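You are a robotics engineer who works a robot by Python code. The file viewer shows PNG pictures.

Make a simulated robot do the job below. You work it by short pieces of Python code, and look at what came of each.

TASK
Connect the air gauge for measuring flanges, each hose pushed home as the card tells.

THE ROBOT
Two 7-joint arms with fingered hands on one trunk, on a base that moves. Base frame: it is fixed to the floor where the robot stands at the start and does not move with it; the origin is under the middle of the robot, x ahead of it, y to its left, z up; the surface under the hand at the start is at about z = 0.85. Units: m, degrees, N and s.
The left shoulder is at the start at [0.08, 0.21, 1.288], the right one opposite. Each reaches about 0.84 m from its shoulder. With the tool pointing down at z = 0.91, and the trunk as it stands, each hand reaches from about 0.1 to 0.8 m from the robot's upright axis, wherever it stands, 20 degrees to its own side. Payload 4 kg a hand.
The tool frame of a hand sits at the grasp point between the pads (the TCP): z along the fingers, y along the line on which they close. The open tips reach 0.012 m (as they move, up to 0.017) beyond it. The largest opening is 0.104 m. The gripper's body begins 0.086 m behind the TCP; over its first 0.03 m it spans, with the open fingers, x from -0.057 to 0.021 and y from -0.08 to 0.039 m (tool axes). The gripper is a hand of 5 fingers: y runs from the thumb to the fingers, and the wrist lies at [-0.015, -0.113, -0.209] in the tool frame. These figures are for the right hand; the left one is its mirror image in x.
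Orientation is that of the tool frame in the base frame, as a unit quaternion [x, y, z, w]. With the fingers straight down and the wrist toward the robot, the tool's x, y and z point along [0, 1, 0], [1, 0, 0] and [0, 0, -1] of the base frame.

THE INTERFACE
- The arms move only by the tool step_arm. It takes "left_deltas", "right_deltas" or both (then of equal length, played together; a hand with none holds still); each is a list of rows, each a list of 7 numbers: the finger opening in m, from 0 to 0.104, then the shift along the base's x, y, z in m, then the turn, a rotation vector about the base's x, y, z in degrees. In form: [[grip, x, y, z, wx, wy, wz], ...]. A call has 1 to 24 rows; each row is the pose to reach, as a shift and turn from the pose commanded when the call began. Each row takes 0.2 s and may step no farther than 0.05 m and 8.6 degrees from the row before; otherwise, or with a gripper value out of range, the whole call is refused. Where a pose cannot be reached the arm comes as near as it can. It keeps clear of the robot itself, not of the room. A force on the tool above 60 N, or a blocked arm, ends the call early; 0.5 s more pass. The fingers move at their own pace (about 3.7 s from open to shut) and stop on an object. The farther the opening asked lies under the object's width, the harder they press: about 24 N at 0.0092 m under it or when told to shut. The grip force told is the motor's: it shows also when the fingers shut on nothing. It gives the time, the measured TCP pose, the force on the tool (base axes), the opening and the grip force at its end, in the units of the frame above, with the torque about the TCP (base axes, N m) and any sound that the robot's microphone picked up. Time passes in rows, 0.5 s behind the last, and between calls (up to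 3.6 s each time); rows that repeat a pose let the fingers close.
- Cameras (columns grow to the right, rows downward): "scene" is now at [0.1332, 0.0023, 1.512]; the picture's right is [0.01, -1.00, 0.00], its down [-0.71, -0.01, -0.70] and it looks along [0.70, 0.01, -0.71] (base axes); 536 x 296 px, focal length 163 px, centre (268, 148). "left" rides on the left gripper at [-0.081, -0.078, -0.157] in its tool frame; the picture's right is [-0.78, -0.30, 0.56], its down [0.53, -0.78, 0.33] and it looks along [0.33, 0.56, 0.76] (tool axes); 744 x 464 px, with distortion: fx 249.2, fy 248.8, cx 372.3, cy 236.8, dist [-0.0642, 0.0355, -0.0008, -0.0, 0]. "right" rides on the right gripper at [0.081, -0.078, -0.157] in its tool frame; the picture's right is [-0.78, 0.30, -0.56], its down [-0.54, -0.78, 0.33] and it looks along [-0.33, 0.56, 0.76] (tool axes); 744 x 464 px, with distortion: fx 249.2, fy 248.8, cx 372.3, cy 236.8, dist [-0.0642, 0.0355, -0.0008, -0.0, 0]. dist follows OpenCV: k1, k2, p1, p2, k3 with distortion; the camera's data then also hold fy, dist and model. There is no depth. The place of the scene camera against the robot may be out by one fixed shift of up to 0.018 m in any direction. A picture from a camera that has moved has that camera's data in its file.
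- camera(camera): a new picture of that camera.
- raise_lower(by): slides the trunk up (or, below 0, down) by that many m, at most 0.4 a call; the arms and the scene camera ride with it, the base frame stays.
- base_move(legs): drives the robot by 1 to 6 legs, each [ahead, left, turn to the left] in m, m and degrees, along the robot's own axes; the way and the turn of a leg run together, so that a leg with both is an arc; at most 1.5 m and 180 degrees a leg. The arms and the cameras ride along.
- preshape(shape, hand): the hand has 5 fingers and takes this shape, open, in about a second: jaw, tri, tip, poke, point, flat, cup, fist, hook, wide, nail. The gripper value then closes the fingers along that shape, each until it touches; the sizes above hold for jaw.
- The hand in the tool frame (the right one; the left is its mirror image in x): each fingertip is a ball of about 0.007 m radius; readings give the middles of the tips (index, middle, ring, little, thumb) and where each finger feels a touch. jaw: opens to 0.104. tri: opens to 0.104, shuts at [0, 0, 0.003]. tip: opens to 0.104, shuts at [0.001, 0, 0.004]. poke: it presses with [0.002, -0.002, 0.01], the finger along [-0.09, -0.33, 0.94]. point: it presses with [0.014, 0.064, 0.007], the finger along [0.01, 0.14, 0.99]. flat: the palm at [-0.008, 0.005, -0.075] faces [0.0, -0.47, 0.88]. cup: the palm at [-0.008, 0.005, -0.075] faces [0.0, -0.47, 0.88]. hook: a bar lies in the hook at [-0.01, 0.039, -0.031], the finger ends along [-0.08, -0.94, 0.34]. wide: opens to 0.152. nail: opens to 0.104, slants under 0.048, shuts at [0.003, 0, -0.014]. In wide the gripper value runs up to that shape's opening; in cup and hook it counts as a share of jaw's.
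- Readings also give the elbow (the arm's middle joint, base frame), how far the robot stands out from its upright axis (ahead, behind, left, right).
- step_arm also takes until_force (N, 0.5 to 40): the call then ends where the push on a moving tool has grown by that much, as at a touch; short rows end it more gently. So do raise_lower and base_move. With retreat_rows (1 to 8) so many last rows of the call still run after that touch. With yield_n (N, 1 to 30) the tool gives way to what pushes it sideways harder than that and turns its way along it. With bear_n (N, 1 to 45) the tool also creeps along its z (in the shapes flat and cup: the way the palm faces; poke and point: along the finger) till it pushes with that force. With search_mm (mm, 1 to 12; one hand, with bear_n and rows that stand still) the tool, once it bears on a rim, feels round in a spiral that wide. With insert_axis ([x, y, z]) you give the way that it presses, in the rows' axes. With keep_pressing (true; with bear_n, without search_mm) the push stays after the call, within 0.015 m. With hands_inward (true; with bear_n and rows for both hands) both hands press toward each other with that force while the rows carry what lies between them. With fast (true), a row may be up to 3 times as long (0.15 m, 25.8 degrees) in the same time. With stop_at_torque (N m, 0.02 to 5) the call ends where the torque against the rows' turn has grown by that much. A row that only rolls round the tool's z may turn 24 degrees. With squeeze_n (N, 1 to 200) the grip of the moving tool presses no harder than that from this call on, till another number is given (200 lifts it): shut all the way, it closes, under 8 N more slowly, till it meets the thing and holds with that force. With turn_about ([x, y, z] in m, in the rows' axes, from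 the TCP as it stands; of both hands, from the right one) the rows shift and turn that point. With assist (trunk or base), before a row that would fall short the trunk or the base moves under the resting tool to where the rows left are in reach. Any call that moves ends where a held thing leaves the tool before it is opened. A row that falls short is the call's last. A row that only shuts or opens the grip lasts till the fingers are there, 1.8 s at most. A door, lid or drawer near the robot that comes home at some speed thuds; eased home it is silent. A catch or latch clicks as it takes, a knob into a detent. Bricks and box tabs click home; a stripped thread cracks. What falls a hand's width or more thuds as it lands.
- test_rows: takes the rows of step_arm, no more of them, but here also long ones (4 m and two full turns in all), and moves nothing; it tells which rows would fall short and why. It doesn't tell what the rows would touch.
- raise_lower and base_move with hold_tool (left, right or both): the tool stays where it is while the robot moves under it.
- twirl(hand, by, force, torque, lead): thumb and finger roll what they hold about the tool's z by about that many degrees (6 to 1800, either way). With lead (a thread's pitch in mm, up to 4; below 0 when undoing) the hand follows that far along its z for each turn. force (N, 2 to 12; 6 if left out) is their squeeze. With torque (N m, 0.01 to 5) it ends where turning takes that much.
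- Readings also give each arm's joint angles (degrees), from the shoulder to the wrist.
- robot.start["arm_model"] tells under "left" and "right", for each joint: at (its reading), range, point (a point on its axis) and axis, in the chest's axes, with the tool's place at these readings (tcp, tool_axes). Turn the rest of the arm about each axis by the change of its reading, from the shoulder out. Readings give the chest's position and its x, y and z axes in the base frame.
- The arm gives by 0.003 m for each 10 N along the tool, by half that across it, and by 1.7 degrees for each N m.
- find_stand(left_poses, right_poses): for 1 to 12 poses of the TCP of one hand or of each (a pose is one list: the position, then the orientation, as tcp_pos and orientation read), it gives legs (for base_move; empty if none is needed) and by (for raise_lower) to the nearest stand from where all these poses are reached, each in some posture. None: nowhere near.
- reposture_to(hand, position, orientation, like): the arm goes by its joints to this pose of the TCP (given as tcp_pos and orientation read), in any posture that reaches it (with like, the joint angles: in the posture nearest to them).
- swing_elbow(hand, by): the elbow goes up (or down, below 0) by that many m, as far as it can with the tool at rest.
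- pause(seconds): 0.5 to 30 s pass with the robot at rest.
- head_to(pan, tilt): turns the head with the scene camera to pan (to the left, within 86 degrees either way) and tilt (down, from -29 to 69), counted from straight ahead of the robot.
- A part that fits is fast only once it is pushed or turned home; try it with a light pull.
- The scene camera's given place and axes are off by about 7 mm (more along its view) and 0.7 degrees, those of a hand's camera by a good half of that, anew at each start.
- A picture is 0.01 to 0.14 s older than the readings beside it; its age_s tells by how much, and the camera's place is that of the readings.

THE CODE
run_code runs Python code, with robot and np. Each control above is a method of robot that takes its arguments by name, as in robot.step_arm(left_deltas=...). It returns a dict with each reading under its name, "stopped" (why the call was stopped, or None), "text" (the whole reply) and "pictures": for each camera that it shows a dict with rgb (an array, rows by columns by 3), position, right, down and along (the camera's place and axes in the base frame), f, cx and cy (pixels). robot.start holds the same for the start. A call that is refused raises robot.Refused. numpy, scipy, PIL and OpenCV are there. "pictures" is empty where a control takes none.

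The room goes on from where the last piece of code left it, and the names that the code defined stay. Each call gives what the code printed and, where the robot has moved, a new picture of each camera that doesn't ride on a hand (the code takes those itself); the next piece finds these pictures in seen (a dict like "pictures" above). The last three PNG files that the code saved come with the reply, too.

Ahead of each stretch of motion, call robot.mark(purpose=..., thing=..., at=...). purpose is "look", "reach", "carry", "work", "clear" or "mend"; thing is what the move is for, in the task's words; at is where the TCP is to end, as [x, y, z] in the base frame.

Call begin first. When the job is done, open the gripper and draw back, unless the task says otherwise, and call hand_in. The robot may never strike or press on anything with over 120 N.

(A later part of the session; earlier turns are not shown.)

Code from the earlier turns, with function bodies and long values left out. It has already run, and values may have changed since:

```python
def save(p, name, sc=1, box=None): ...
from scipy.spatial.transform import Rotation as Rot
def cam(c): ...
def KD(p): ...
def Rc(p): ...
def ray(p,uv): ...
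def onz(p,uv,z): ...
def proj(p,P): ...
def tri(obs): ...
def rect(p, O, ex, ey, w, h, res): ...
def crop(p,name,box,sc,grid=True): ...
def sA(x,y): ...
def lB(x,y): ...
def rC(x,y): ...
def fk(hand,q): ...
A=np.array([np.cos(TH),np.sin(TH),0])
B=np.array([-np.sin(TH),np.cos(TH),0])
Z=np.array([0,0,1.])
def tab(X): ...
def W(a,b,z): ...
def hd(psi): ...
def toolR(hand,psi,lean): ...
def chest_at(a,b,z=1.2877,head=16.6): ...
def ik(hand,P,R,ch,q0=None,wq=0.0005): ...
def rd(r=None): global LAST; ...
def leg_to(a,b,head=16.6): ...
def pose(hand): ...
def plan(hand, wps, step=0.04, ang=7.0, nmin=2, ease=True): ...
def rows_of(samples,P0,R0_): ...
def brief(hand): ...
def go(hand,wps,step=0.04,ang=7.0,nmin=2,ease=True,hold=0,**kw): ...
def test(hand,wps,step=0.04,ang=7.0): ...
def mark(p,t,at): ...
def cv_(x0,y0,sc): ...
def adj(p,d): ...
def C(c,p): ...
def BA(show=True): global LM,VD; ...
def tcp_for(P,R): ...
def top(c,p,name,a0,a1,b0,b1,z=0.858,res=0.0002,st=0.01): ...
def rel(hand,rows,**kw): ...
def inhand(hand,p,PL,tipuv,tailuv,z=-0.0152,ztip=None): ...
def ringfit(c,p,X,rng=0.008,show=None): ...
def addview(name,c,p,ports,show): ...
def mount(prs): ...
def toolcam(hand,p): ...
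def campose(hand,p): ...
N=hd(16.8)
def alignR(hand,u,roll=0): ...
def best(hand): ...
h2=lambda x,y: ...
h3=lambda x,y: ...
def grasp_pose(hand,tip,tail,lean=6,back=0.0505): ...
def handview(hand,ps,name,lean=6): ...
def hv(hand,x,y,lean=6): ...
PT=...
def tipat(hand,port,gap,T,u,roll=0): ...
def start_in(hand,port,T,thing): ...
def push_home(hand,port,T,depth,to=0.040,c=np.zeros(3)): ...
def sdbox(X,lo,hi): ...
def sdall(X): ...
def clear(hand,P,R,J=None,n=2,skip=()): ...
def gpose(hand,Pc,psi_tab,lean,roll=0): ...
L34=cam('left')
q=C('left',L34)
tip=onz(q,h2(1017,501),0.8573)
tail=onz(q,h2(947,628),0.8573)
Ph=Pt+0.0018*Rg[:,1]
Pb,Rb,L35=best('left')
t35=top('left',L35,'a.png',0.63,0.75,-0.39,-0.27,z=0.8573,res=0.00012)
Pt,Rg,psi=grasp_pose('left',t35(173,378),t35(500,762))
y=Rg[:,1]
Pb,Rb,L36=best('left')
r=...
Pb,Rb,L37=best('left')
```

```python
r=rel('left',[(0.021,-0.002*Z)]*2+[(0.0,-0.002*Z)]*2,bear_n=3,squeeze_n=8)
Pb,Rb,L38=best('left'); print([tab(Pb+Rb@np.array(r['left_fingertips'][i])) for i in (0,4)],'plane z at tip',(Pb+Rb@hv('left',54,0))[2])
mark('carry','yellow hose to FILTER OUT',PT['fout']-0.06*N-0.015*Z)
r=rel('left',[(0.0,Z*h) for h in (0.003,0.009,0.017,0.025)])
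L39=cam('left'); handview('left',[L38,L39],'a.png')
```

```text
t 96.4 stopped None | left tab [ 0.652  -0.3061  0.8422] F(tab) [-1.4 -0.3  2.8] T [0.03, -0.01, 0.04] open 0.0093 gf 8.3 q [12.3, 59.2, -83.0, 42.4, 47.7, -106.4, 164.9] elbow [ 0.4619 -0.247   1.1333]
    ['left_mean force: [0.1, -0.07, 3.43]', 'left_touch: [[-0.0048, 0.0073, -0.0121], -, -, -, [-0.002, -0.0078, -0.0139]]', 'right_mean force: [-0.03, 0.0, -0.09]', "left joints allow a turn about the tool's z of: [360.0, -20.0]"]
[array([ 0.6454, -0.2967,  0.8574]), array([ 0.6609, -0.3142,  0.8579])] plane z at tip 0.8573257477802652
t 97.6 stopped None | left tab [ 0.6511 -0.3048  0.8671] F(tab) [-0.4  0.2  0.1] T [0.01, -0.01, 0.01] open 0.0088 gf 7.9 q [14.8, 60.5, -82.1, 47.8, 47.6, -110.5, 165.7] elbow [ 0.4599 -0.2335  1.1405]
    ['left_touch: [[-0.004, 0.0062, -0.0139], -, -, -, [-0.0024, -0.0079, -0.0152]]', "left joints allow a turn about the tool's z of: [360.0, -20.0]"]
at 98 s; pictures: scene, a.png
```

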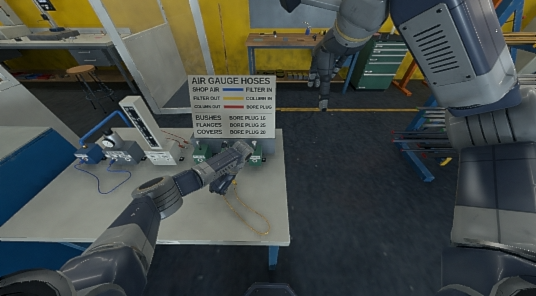

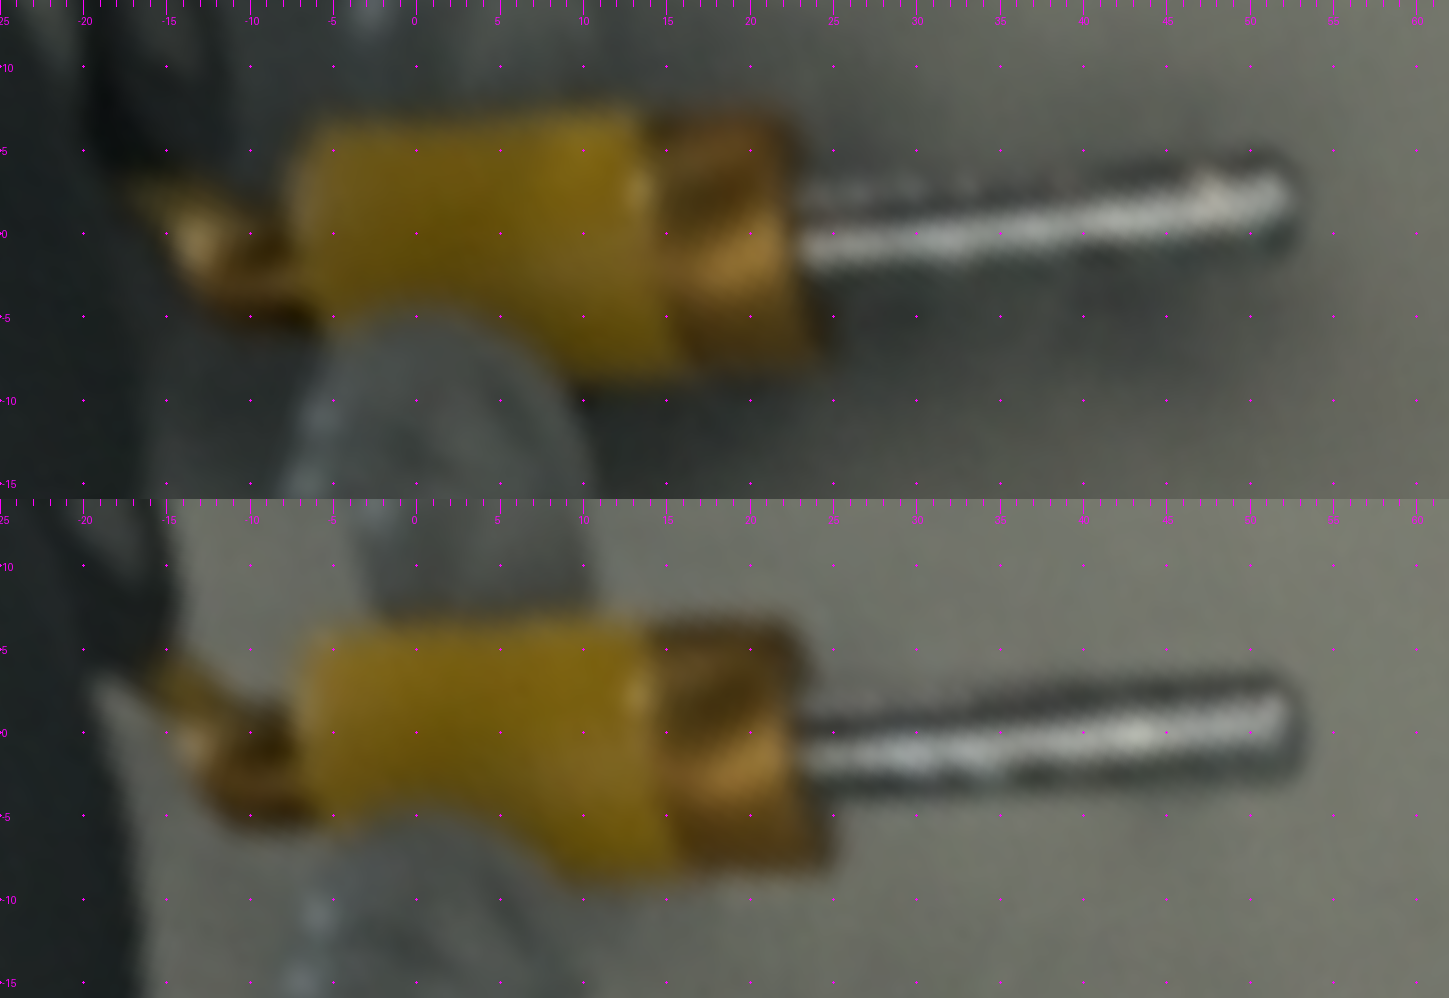

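```python
T=hv('left',53.3,0.3); U=T-hv('left',-11,-2.0)
R_=alignR('left',U,0)
r=go('left',[(W(0.60,-0.065,0.89),R_,0.0)],step=0.035)
if not r['stopped']:
    r=rd(robot.base_move(legs=[leg_to(0.20,-0.26,16.8)])); brief('left'); print(tab(r['robot x, y, heading'][:2]+[0]),r['robot x, y, heading'])
L40=cam('left'); handview('left',[L38,L40],'a.png'); save(L40,'c.png',2)
sh=[]; Y,uv,s=ringfit('left',L40,PT['fout'],show=sh); print('port seen at',tab(Y-PT['fout']),s)
R40=cam('right'); t40=top('right',R40,'b.png',0.44,0.82,-0.55,0.1,z=0.8573,res=0.0005,st=0.02)
```

```text
t 100.5 stopped None | left tab [ 0.6007 -0.068   0.8875] F(tab) [ 0.8 -0.2  0. ] T [0.02, 0.0, 0.03] open 0.0088 gf 8.3 q [68.2, 69.2, -108.6, 84.1, 33.3, -81.8, 121.7] elbow [ 0.3012 -0.0558  1.1888]
    ['left_touch: [[-0.0044, 0.006, -0.0141], -, -, -, [-0.0014, -0.008, -0.0149]]', "left joints allow a turn about the tool's z of: [360.0, -100.0]"]
t 103.2 stopped None | left tab [0.6731 0.2104 0.8867] F(tab) [ 0.8  0.2 -0.6] T [-0.02, 0.0, -0.01] open 0.0088 gf 7.8 q [68.1, 69.2, -108.6, 83.8, 33.3, -81.8, 121.7] elbow [0.3748 0.2273 1.19  ]
    ['left_touch: [[-0.0039, 0.0058, -0.0137], -, -, -, [-0.002, -0.0078, -0.0152]]']
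[ 0.2038 -0.251   0.    ] [0.267, -0.1823, 16.2]
port seen at [ 0.     -0.0003  0.0033] 137.73160489518568
at 103 s; pictures: scene, a.png, c.png, b.png
```

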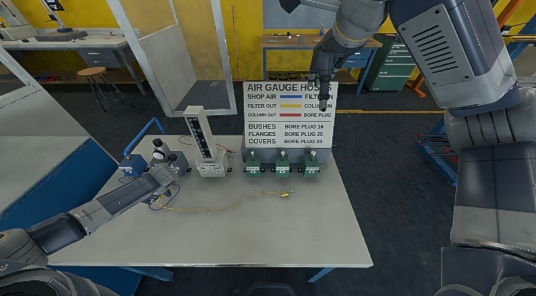

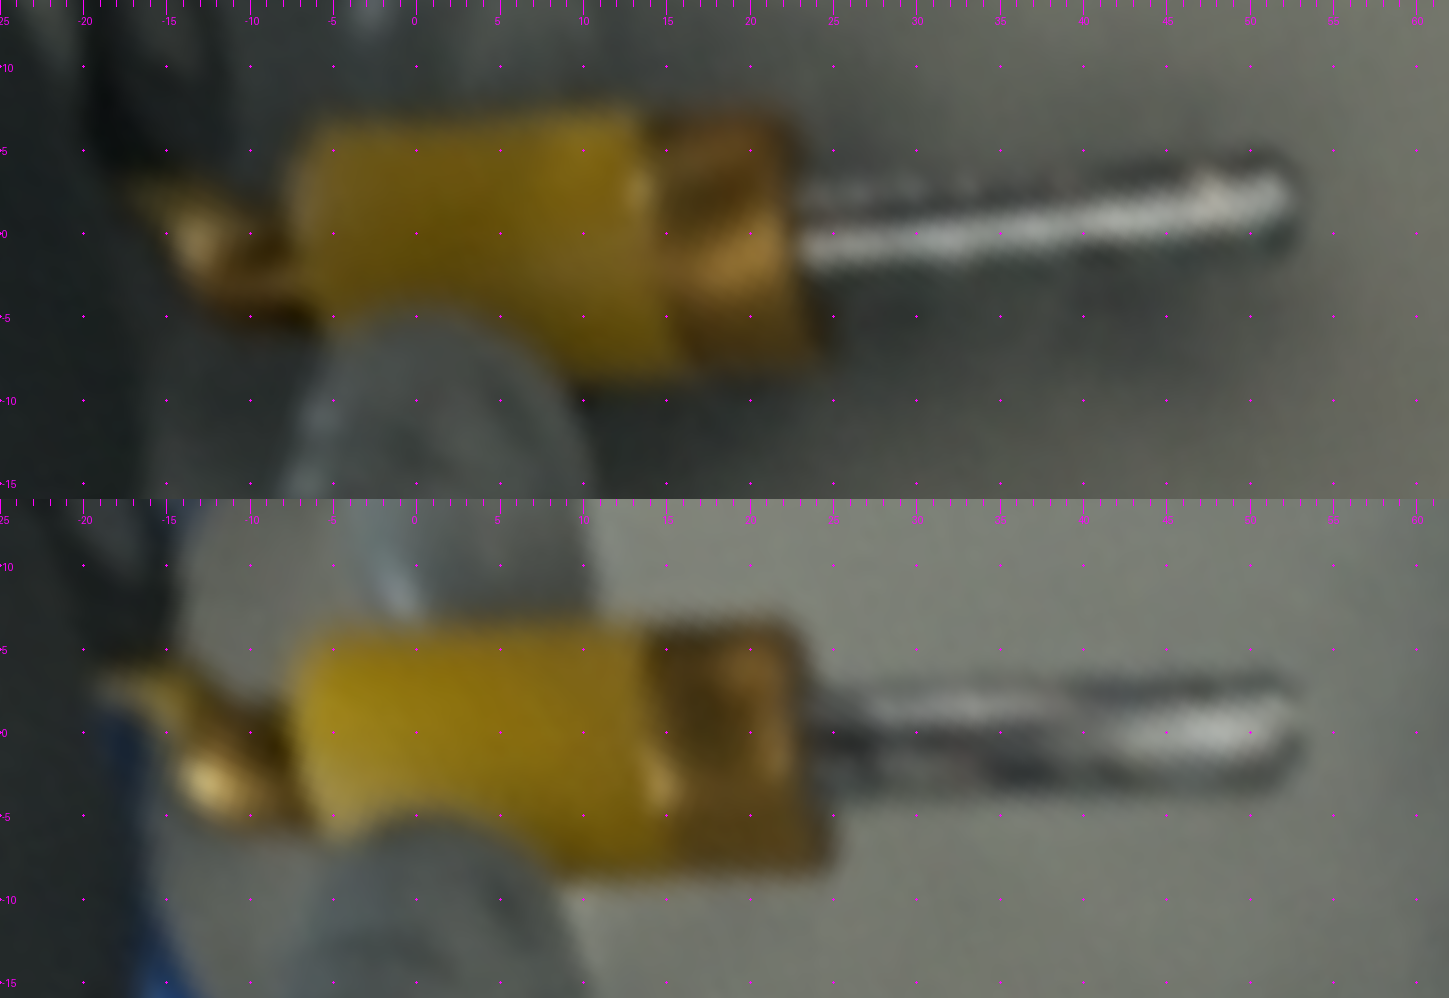

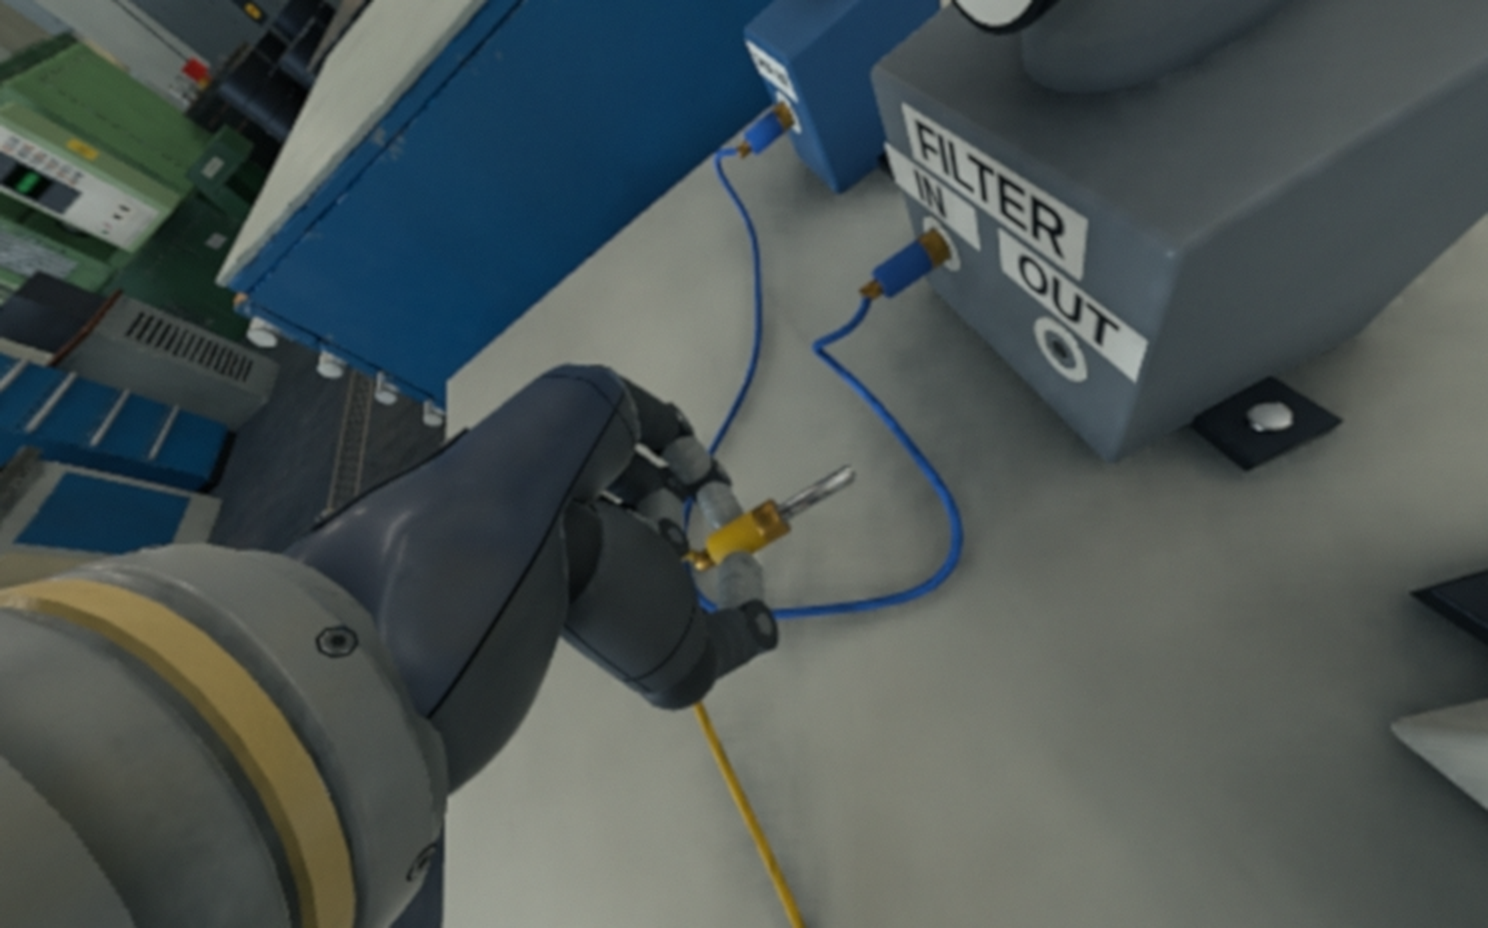

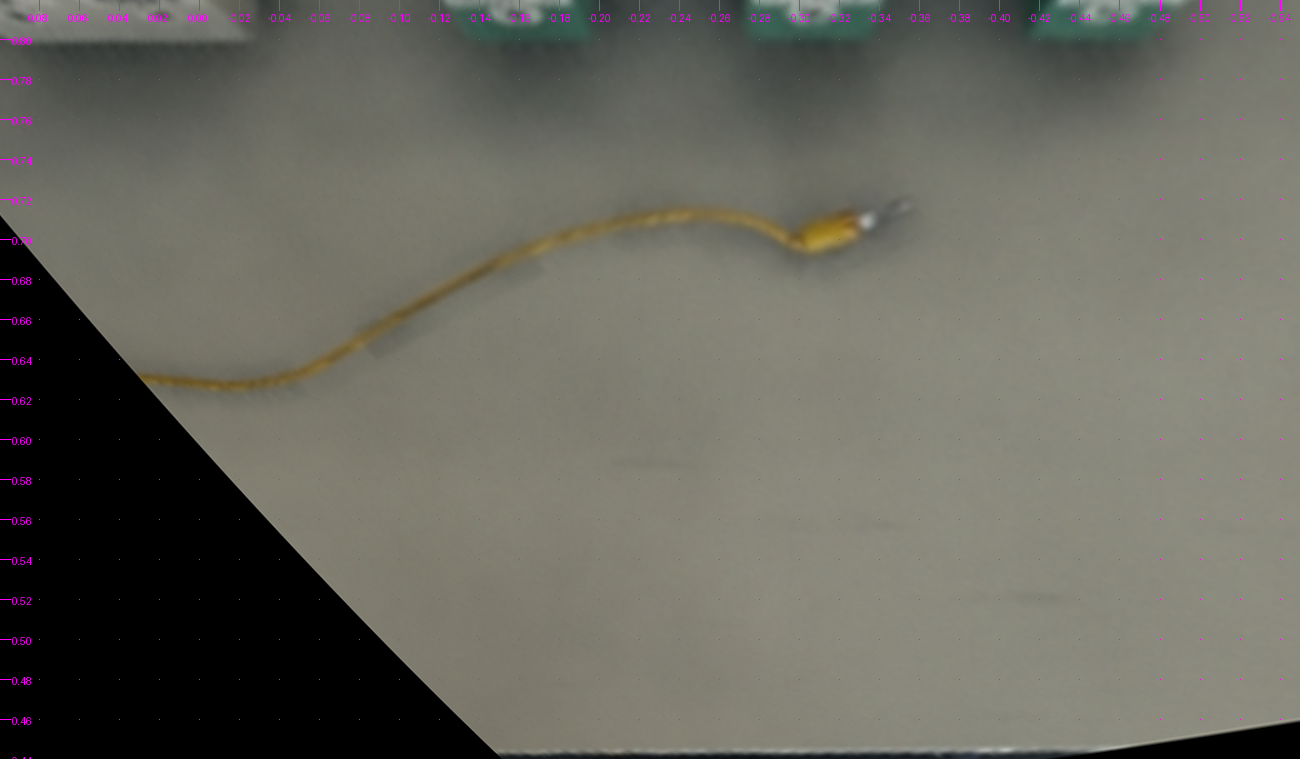

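```python
T=hv('left',53.1,-0.2); U=T-hv('left',-11,-2.0)
P2,R_=tipat('left','fout',0.007,T,U,0)
r=go('left',[(P2,R_,0.0)],step=0.02)
Pb,Rb,L41=best('left'); print('tip-port',tab(Pb+Rb@T-PT['fout']))
handview('left',[L40,L41],'a.png')
```

```text
t 104.6 stopped None | left tab [0.7434 0.2094 0.8817] F(tab) [-0.4  0.2  0.1] T [0.0, -0.04, -0.04] open 0.0087 gf 8.1 q [54.8, 68.9, -102.8, 66.3, 36.6, -78.9, 118.1] elbow [0.4344 0.1975 1.1863]
    ['left_touch: [[-0.0043, 0.006, -0.0132], -, -, -, [-0.0029, -0.0074, -0.0146]]', "left joints allow a turn about the tool's z of: [90.0, -70.0]"]
tip-port [-0.0056 -0.0014  0.0018]
at 105 s; pictures: scene, a.png
```

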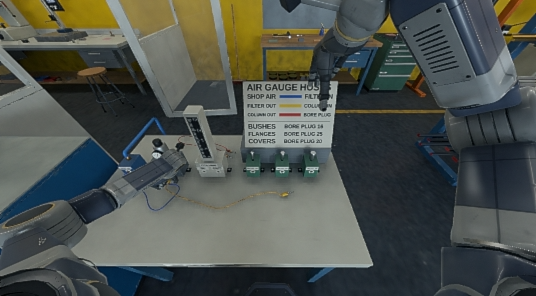

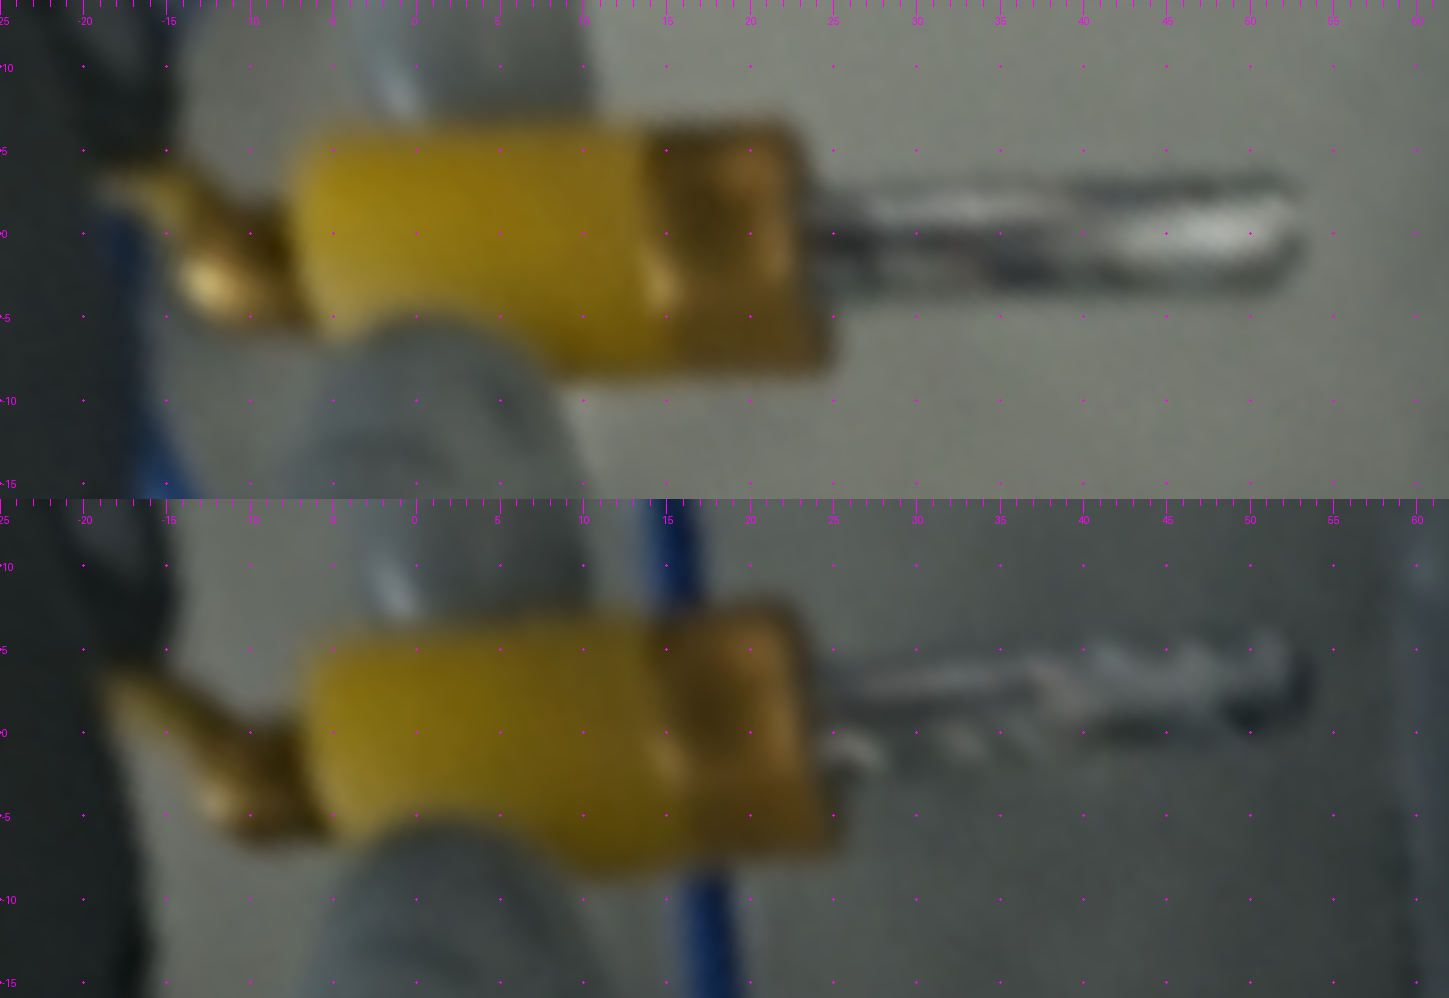

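```python
def start_in(hand,port,Ta,T0,thing):
    Pb,Rb,_=best(hand); e=Pb+Rb@Ta-PT[port]; gap=-e@N; c=-(e+gap*N)
    e0=Pb+Rb@T0-PT[port]; c0=-(e0-(e0@N)*N)
    mark('work',thing,Pb+(gap+0.032)*N)
    ss=np.linspace(0,gap+0.011,8)[1:]
    r=rel(hand,[(0.0,c*min(1,s/0.003)+(c0-c)*np.clip((s-gap-0.002)/0.007,0,1)+N*s) for s in ss],until_force=3.5)
    Pb,Rb,p=best(hand); e=Pb+Rb@T0-PT[port]; print('tip-port',tab(e)); return e@N,p
dep,L42=start_in('left','fout',hv('left',53.6,3.0),T,'yellow hose into FILTER OUT')
handview('left',[L41,L42],'a.png')
```

```text
t 106.9 stopped None | left tab [0.7584 0.2132 0.8794] F(tab) [-0.8 -2.6  0.3] T [-0.01, 0.02, -0.04] open 0.0084 gf 8.4 q [51.9, 68.6, -101.4, 61.3, 37.0, -77.2, 116.3] elbow [0.4442 0.1922 1.1825]
    ['left_touch: [[-0.0032, 0.0057, -0.0138], -, -, -, [-0.0034, -0.0079, -0.0149]]', "left joints allow a turn about the tool's z of: [90.0, -60.0]"]
tip-port [ 0.0091  0.0022 -0.0009]
at 107 s; pictures: scene, a.png
```

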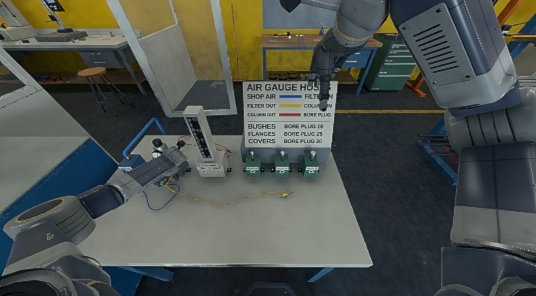

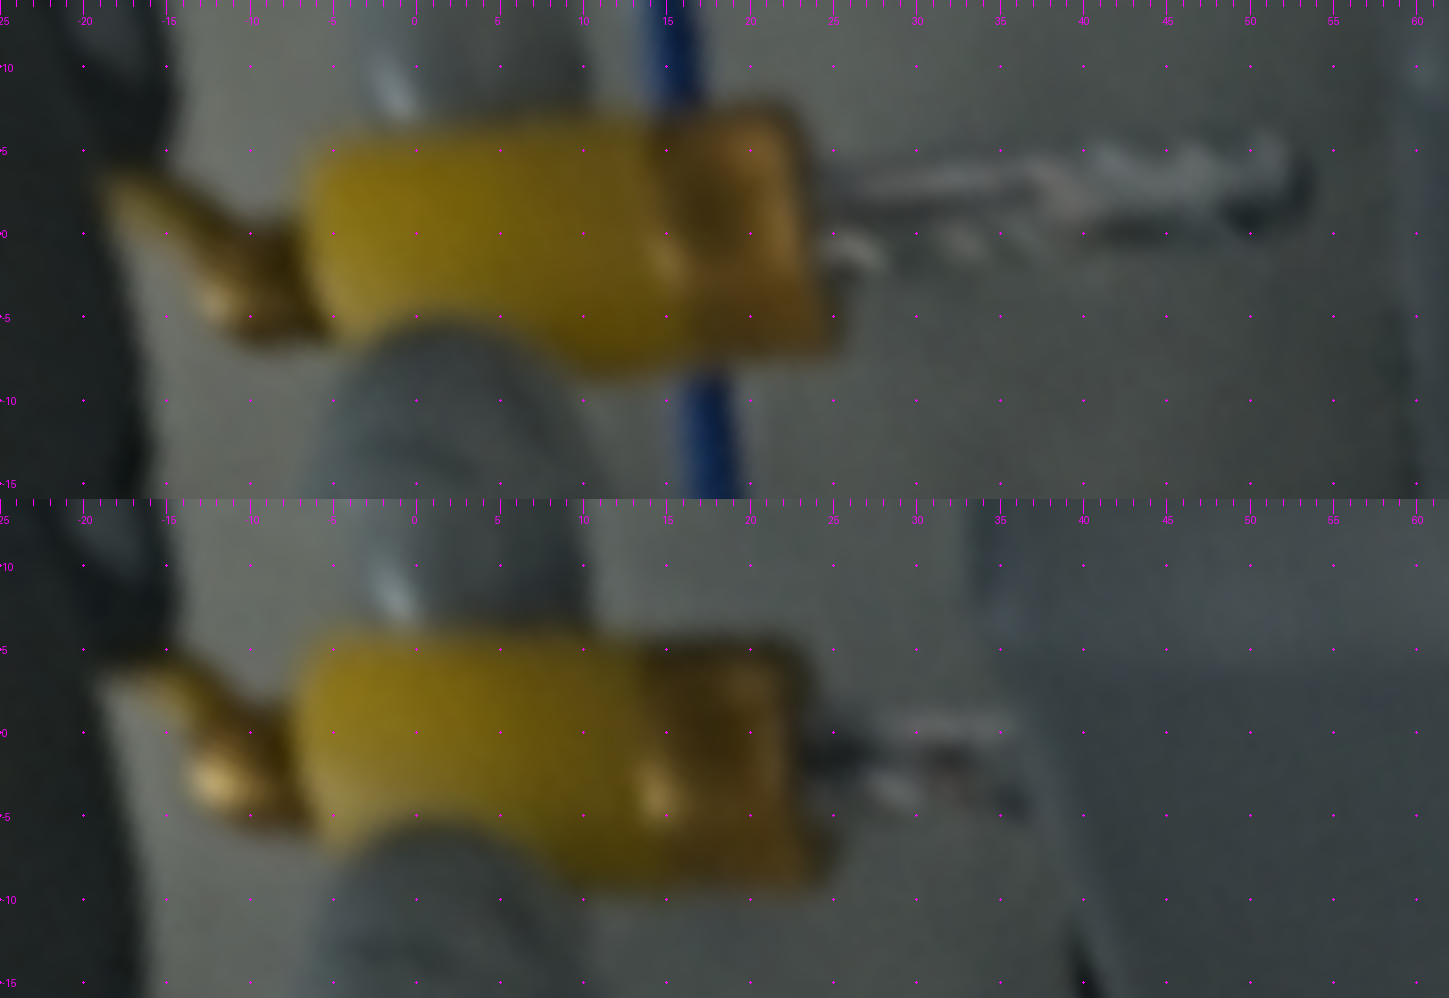

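```python
r,L43=push_home('left','fout',T,dep+0.0005,to=0.043,c=-0.002*B)
crop(cam('scene'),'b.png',(110,130,330,230),7)
```

```text
t 109.6 stopped None | left tab [0.7844 0.213  0.8793] F(tab) [-19.3  -3.3   3.9] T [0.1, -0.25, 0.06] open 0.007 gf 23.8 q [45.2, 68.9, -99.8, 51.7, 39.4, -75.2, 114.3] elbow [0.4705 0.1712 1.1855]
    ['left_touch: [[-0.0043, 0.006, -0.014], -, -, -, [0.0003, -0.0082, -0.0164]]', "left joints allow a turn about the tool's z of: [70.0, -40.0]", 'heard: snap']
tip-port [ 0.0341  0.0013 -0.0006] torque tab [ 0.0244 -0.2681  0.06  ]
at 110 s; pictures: scene, b.png
```

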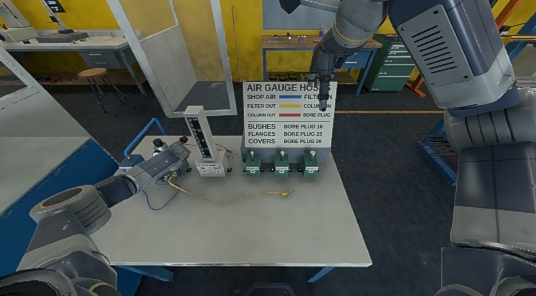

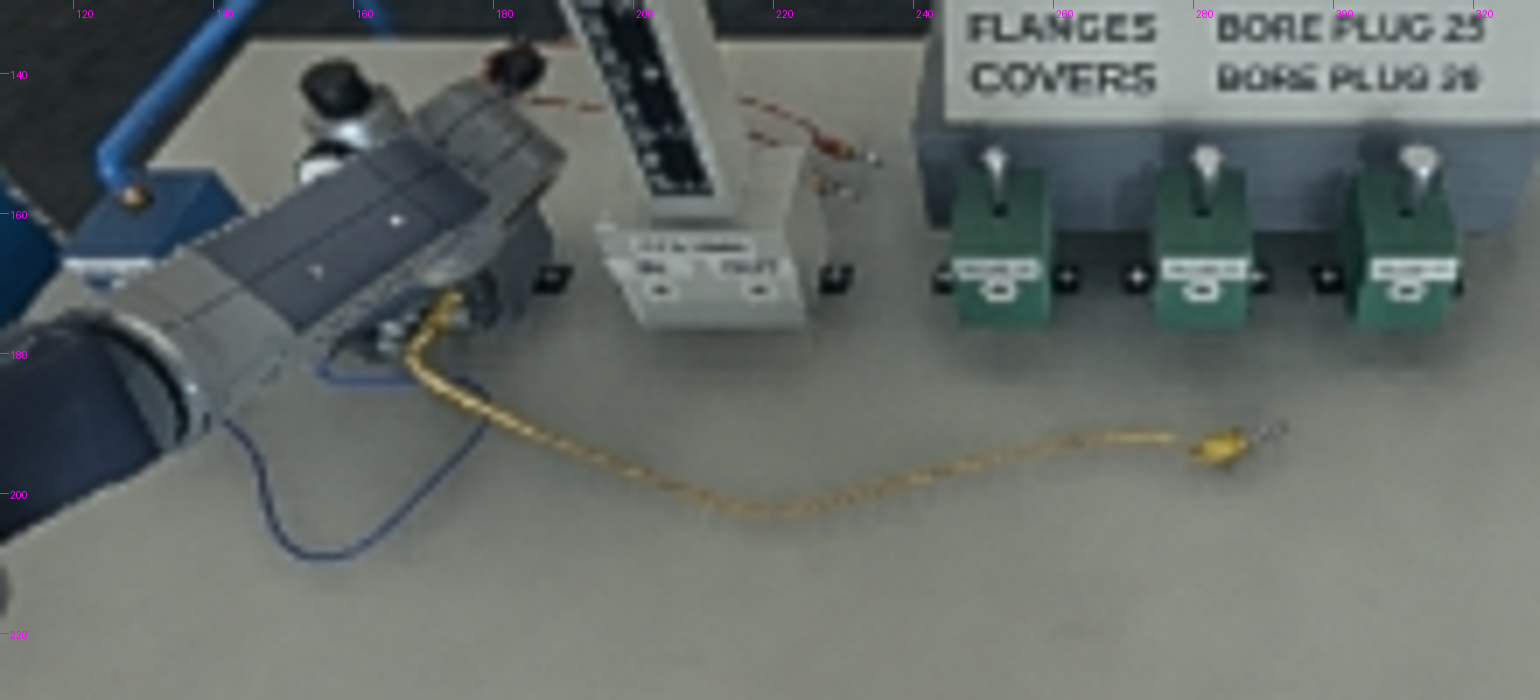

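```python
def pathclear(hand,wps,**k):
    sm=plan(hand,wps,**k); cs=[clear(hand,P,R,n=1,skip=('table',))[0] for P,R,g in sm]; print('clearance',[c[0] for c in cs],min(cs))
def pull(hand,port,T,thing,d=0.015):
    mark('work','light pull on '+thing,pose(hand)[0]-0.003*N)
    r=rel(hand,[(0.0,-N*s*d/0.015) for s in (0.005,0.010,0.0135,0.015)])
    Pb,Rb,p=best(hand); e=Pb+Rb@T-PT[port]; print('tip-port',tab(e))
    return np.dot(r[hand+'_force'],N)>3.5 and e@N>0.028
ok=pull('left','fout',T,'the yellow hose at FILTER OUT',0.0155); print(ok)
R44=cam('right'); t44=top('right',R44,'b.png',0.64,0.78,-0.40,-0.24,z=0.8573,res=0.0002,st=0.01)
Pt,Rg,psi=grasp_pose('left',t40(913,203),t40(790,242)); print(tab(Pt),psi)
P,R=pose('left')
wps=[(P-0.022*R[:,2]-0.005*N,R,0.026),(W(0.68,0.17,0.925),toolR('left',5,6),0.026),(W(0.665,-0.07,0.92),toolR('left',-28,6),0.026),(Pt+0.024*Z,Rg,0.026)]
pathclear('left',wps); test('left',wps)
```

```text
t 110.6 stopped None | left tab [0.7803 0.2111 0.8799] F(tab) [6.1 0.3 0.9] T [-0.02, 0.09, 0.03] open 0.0069 gf 24.1 q [47.7, 68.8, -100.1, 55.7, 38.1, -75.8, 115.0] elbow [0.4623 0.1788 1.1879]
    ['left_touch: [[-0.0039, 0.0064, -0.0139], -, -, -, [-0.0024, -0.0079, -0.0151]]', "left joints allow a turn about the tool's z of: [80.0, -50.0]"]
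tip-port [ 0.0307 -0.0005 -0.0003]
True
[ 0.7038 -0.3067  0.8432] -55.80757543781838
clearance [0.011, 0.03, 0.046, 0.07, 0.085, 0.1, 0.098, 0.094, 0.09, 0.085, 0.091, 0.082, 0.07, 0.059, 0.057, 0.039, 0.034] (0.011, 'filter', 'ipip')
17 every row is in reach
left fingertips at the last pose, as now bent (base frame): [[0.767, -0.091, 0.88], [0.748, -0.084, 0.924], [0.738, -0.07, 0.928], [0.729, -0.061, 0.932], [0.748, -0.102, 0.882]]
at 111 s; pictures: scene, b.png
```

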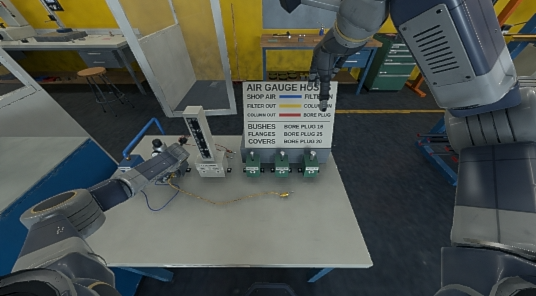

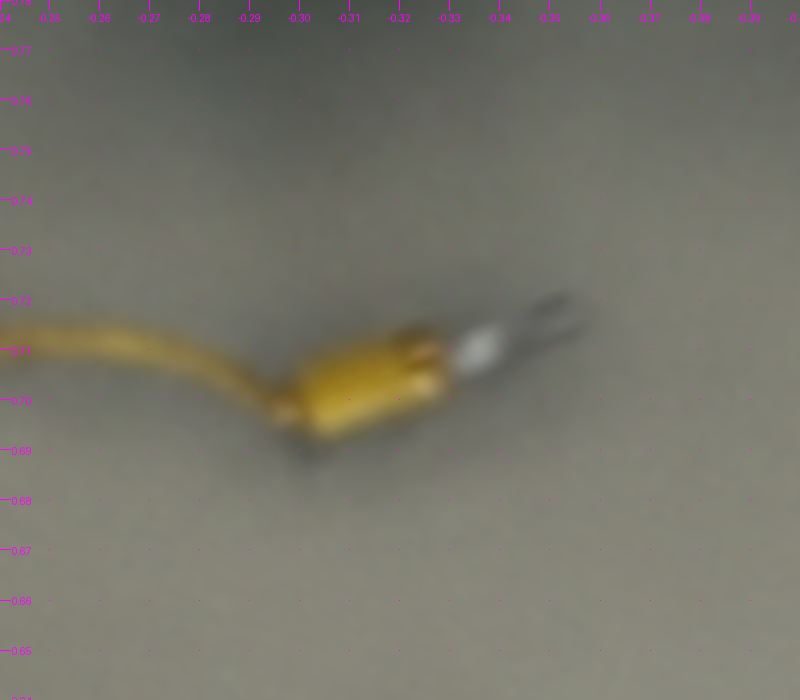

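```python
mark('clear','yellow hose at FILTER OUT',W(0.68,0.17,0.925))
r=rel('left',[(0.010,0.003*N),(0.025,0.003*N)])
Pt,Rg,psi=grasp_pose('left',t44(582,309),t44(270,416))
P,R=pose('left'); mark('reach','yellow hose, second plug',Pt)
r=go('left',[(P-0.022*R[:,2]-0.005*N,R,0.025),(W(0.68,0.17,0.925),toolR('left',5,6),0.025),(W(0.665,-0.07,0.92),toolR('left',-28,6),0.025),(Pt+0.024*Z,Rg,0.025)],step=0.036)
L45=cam('left'); t45=top('left',L45,'a.png',0.66,0.76,-0.38,-0.26,z=0.8573,res=0.00012)
```

```text
t 112.1 stopped None | left tab [0.7797 0.2138 0.8775] F(tab) [-0.4  0.2  0. ] T [-0.05, 0.01, 0.0] open 0.0259 gf 0.2 q [47.2, 68.7, -100.0, 54.6, 38.3, -75.6, 114.7] elbow [0.4608 0.1749 1.1836]
    ["left joints allow a turn about the tool's z of: [80.0, -40.0]"]
t 116.5 stopped None | left tab [ 0.7023 -0.3106  0.8692] F(tab) [-0.2  0.7  0.3] T [0.04, 0.0, 0.01] open 0.0258 gf 0.1 q [0.5, 62.5, -100.7, 75.1, 27.1, -78.4, 111.5] elbow [ 0.5525 -0.021   1.1525]
    ["left joints allow a turn about the tool's z of: [90.0, -90.0]"]
at 117 s; pictures: scene, a.png
```

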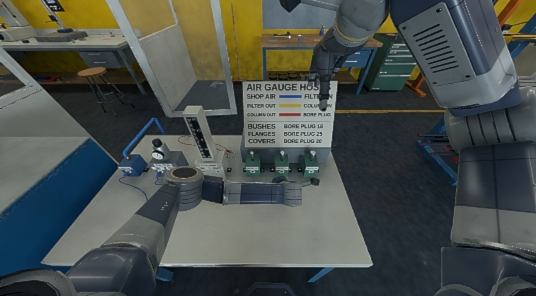

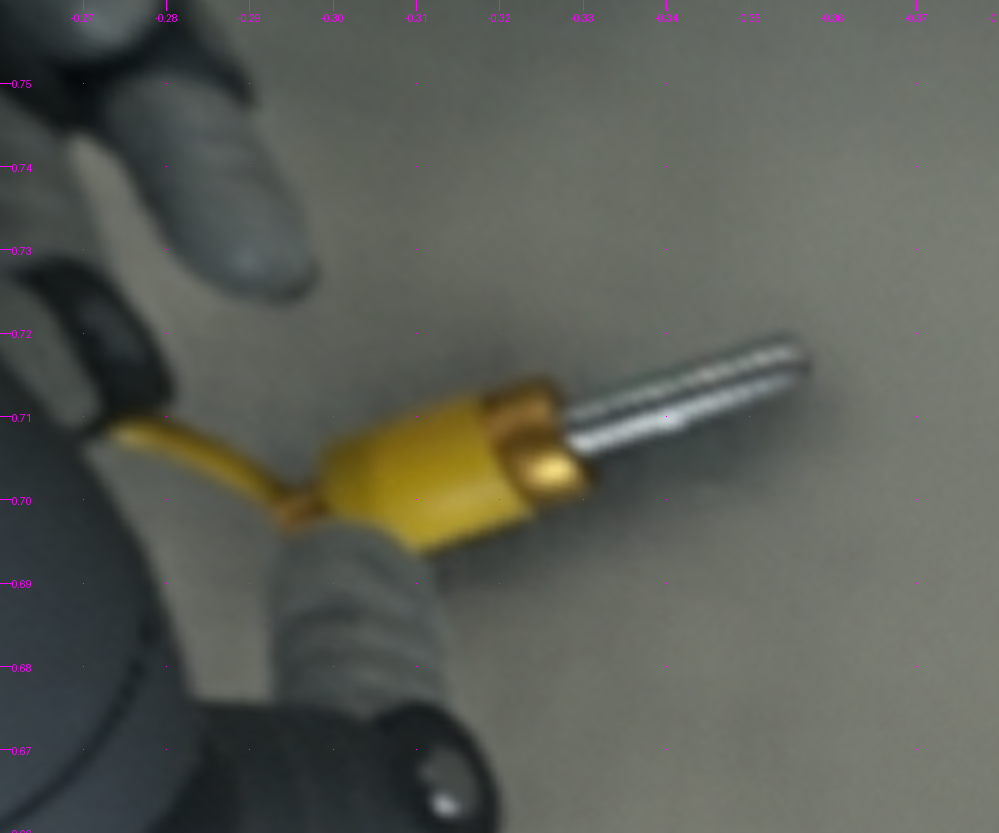

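```python
Pt,Rg,psi=grasp_pose('left',t45(808,358),t45(285,517),back=0.051); print(tab(Pt),psi)
r=go('left',[(Pt+0.0012*Z,Rg,0.025)],step=0.008)
r=rel('left',[(0.025,-0.002*Z)]*3+[(0.0,-0.002*Z)]*2,bear_n=3,squeeze_n=8)
Pb,Rb,L46=best('left'); print([tab(Pb+Rb@np.array(r['left_fingertips'][i])) for i in (0,4)],'plane z at tip',(Pb+Rb@hv('left',54,0))[2])
mark('carry','yellow hose to COLUMN IN',PT['colin']-0.06*N-0.015*Z)
r=rel('left',[(0.0,Z*h) for h in (0.003,0.009,0.017,0.025)])
L47=cam('left'); handview('left',[L46,L47],'a.png')
```

```text
[ 0.7027 -0.3065  0.8432] -56.48992591857823
t 118.0 stopped None | left tab [ 0.703  -0.3073  0.8446] F(tab) [-0.4  0.   0.1] T [0.01, 0.02, -0.01] open 0.0258 gf 0.0 q [1.0, 60.6, -103.8, 72.7, 24.6, -73.6, 111.7] elbow [ 0.5503 -0.0218  1.1473]
    ["left joints allow a turn about the tool's z of: [160.0, -90.0]"]
t 120.8 stopped None | left tab [ 0.7025 -0.3082  0.8425] F(tab) [0.6 0.  2.6] T [0.02, -0.01, -0.02] open 0.0089 gf 7.8 q [1.0, 60.3, -103.7, 72.4, 24.2, -73.4, 111.7] elbow [ 0.5485 -0.0185  1.1467]
    ['left_mean force: [0.09, 0.22, 3.07]', 'left_touch: [[-0.0034, 0.0074, -0.0136], -, -, -, [-0.0028, -0.0078, -0.0144]]', 'right_mean force: [-0.13, -0.01, -0.05]', "left joints allow a turn about the tool's z of: [160.0, -90.0]"]
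[array([ 0.713 , -0.3066,  0.8563]), array([ 0.6905, -0.3128,  0.8588])] plane z at tip 0.8573271509056248
t 122.1 stopped None | left tab [ 0.7016 -0.3066  0.8662] F(tab) [-0.6  0.7 -0.3] T [0.0, 0.01, 0.05] open 0.0083 gf 7.5 q [2.0, 62.0, -102.0, 75.9, 25.4, -76.5, 110.3] elbow [ 0.5555 -0.0116  1.152 ]
    ['left_touch: [[-0.003, 0.0057, -0.0142], -, -, -, [-0.004, -0.0079, -0.0151]]', "left joints allow a turn about the tool's z of: [170.0, -90.0]"]
at 122 s; pictures: scene, a.png
```

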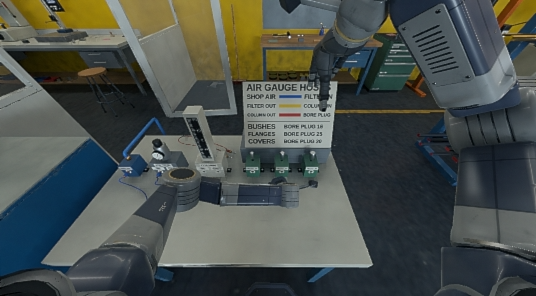

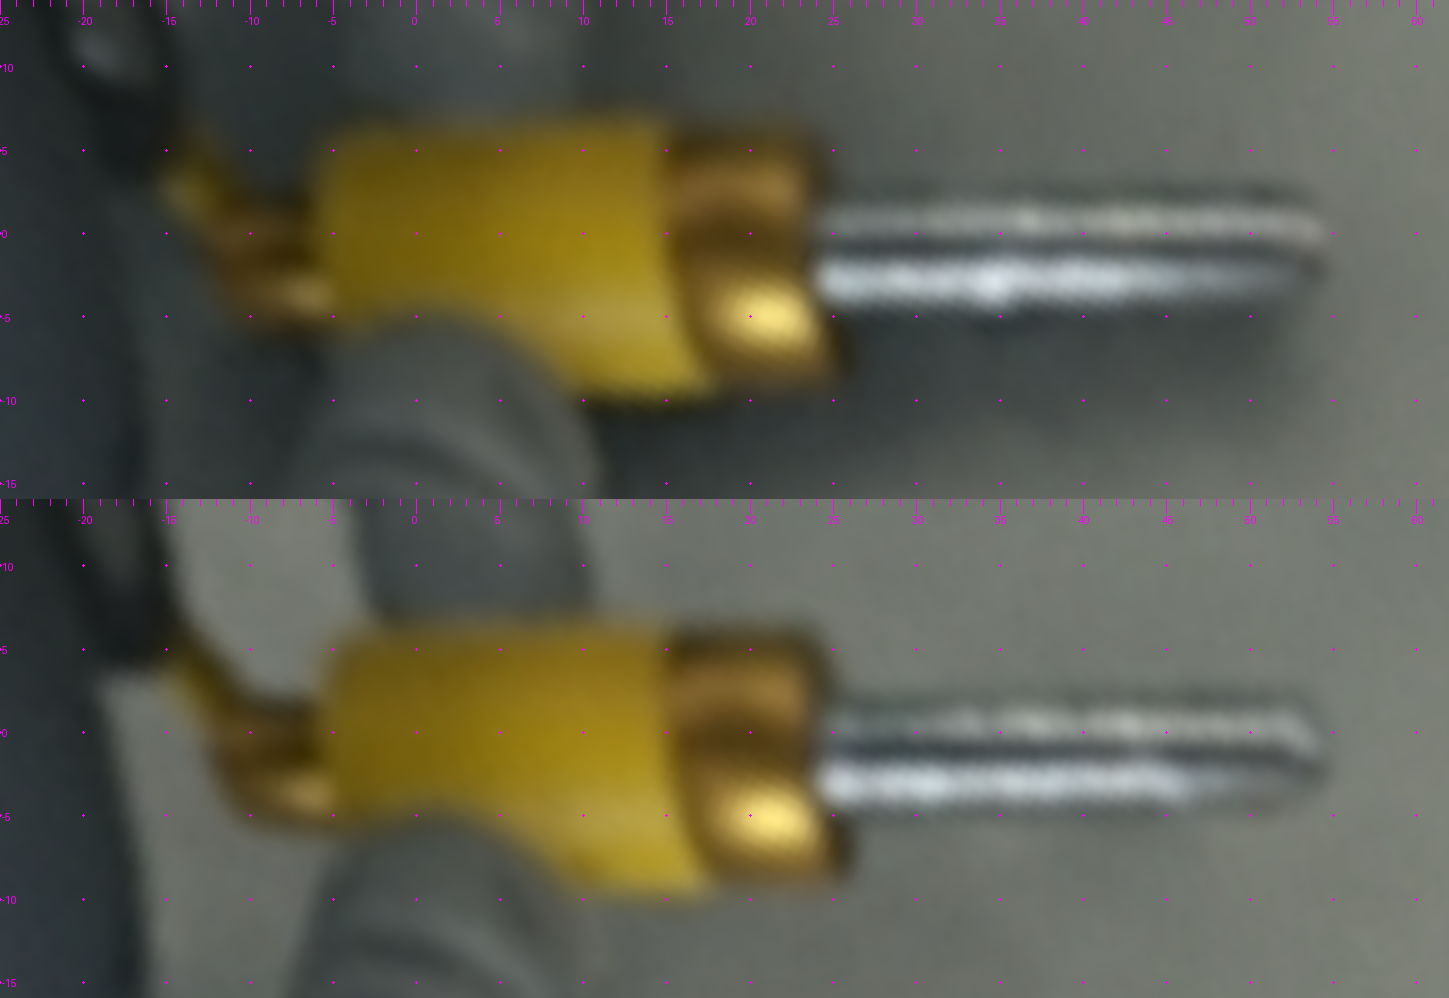

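```python
T=hv('left',54.6,-1.2); U=T-hv('left',-10,-1.8)
P1,R1_=tipat('left','colin',0.05,T,U,12); P2,_=tipat('left','colin',0.007,T,U,12)
wps=[(W(0.645,-0.16,0.90),toolR('left',-30,6),0.0),(W(0.64,0.03,0.895),Rot.from_euler('z',-14,degrees=True).as_matrix()@R1_,0.0),(P1,R1_,0.0),(P2,R1_,0.0)]
pathclear('left',wps+[(P2+0.041*N,R1_,0.0)]); print(clear('left',P2+0.041*N,R1_,n=5)); test('left',wps+[(P2+0.05*N,R1_,0.0)])
r=go('left',wps,step=0.03,ang=6.5)
Pb,Rb,L48=best('left'); print('tip-port',tab(Pb+Rb@T-PT['colin']))
handview('left',[L46,L48],'a.png'); save(L48,'c.png',2)
```

```text
clearance [0.045, 0.067, 0.079, 0.095, 0.108, 0.125, 0.125, 0.133, 0.137, 0.137, 0.105, 0.056, 0.034, 0.019, 0.004] (0.004, 'colbase', 'palm')
[(0.004, 'colbase', 'palm'), (0.021, 'column', 'tbase'), (0.055, 'filter', 'ipip'), (0.065, 'table', 'tmcp'), (0.08, 'stand', 'cam')]
15 every row is in reach
left fingertips at the last pose, as now bent (base frame): [[0.737, 0.303, 0.897], [0.727, 0.278, 0.936], [0.712, 0.271, 0.942], [0.7, 0.266, 0.945], [0.743, 0.282, 0.893]]
t 126.2 stopped None | left tab [0.7416 0.0728 0.881 ] F(tab) [-0.4 -0.1 -0.6] T [0.0, -0.01, -0.01] open 0.0083 gf 7.7 q [33.7, 62.0, -100.7, 67.6, 27.2, -100.8, 135.4] elbow [0.4961 0.1187 1.1527]
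    ['left_touch: [[-0.0029, 0.0058, -0.0142], -, -, -, [-0.003, -0.0082, -0.0147]]', "left joints allow a turn about the tool's z of: [360.0, -70.0]"]
tip-port [-0.0069  0.0002  0.0002]
at 126 s; pictures: scene, a.png, c.png
```

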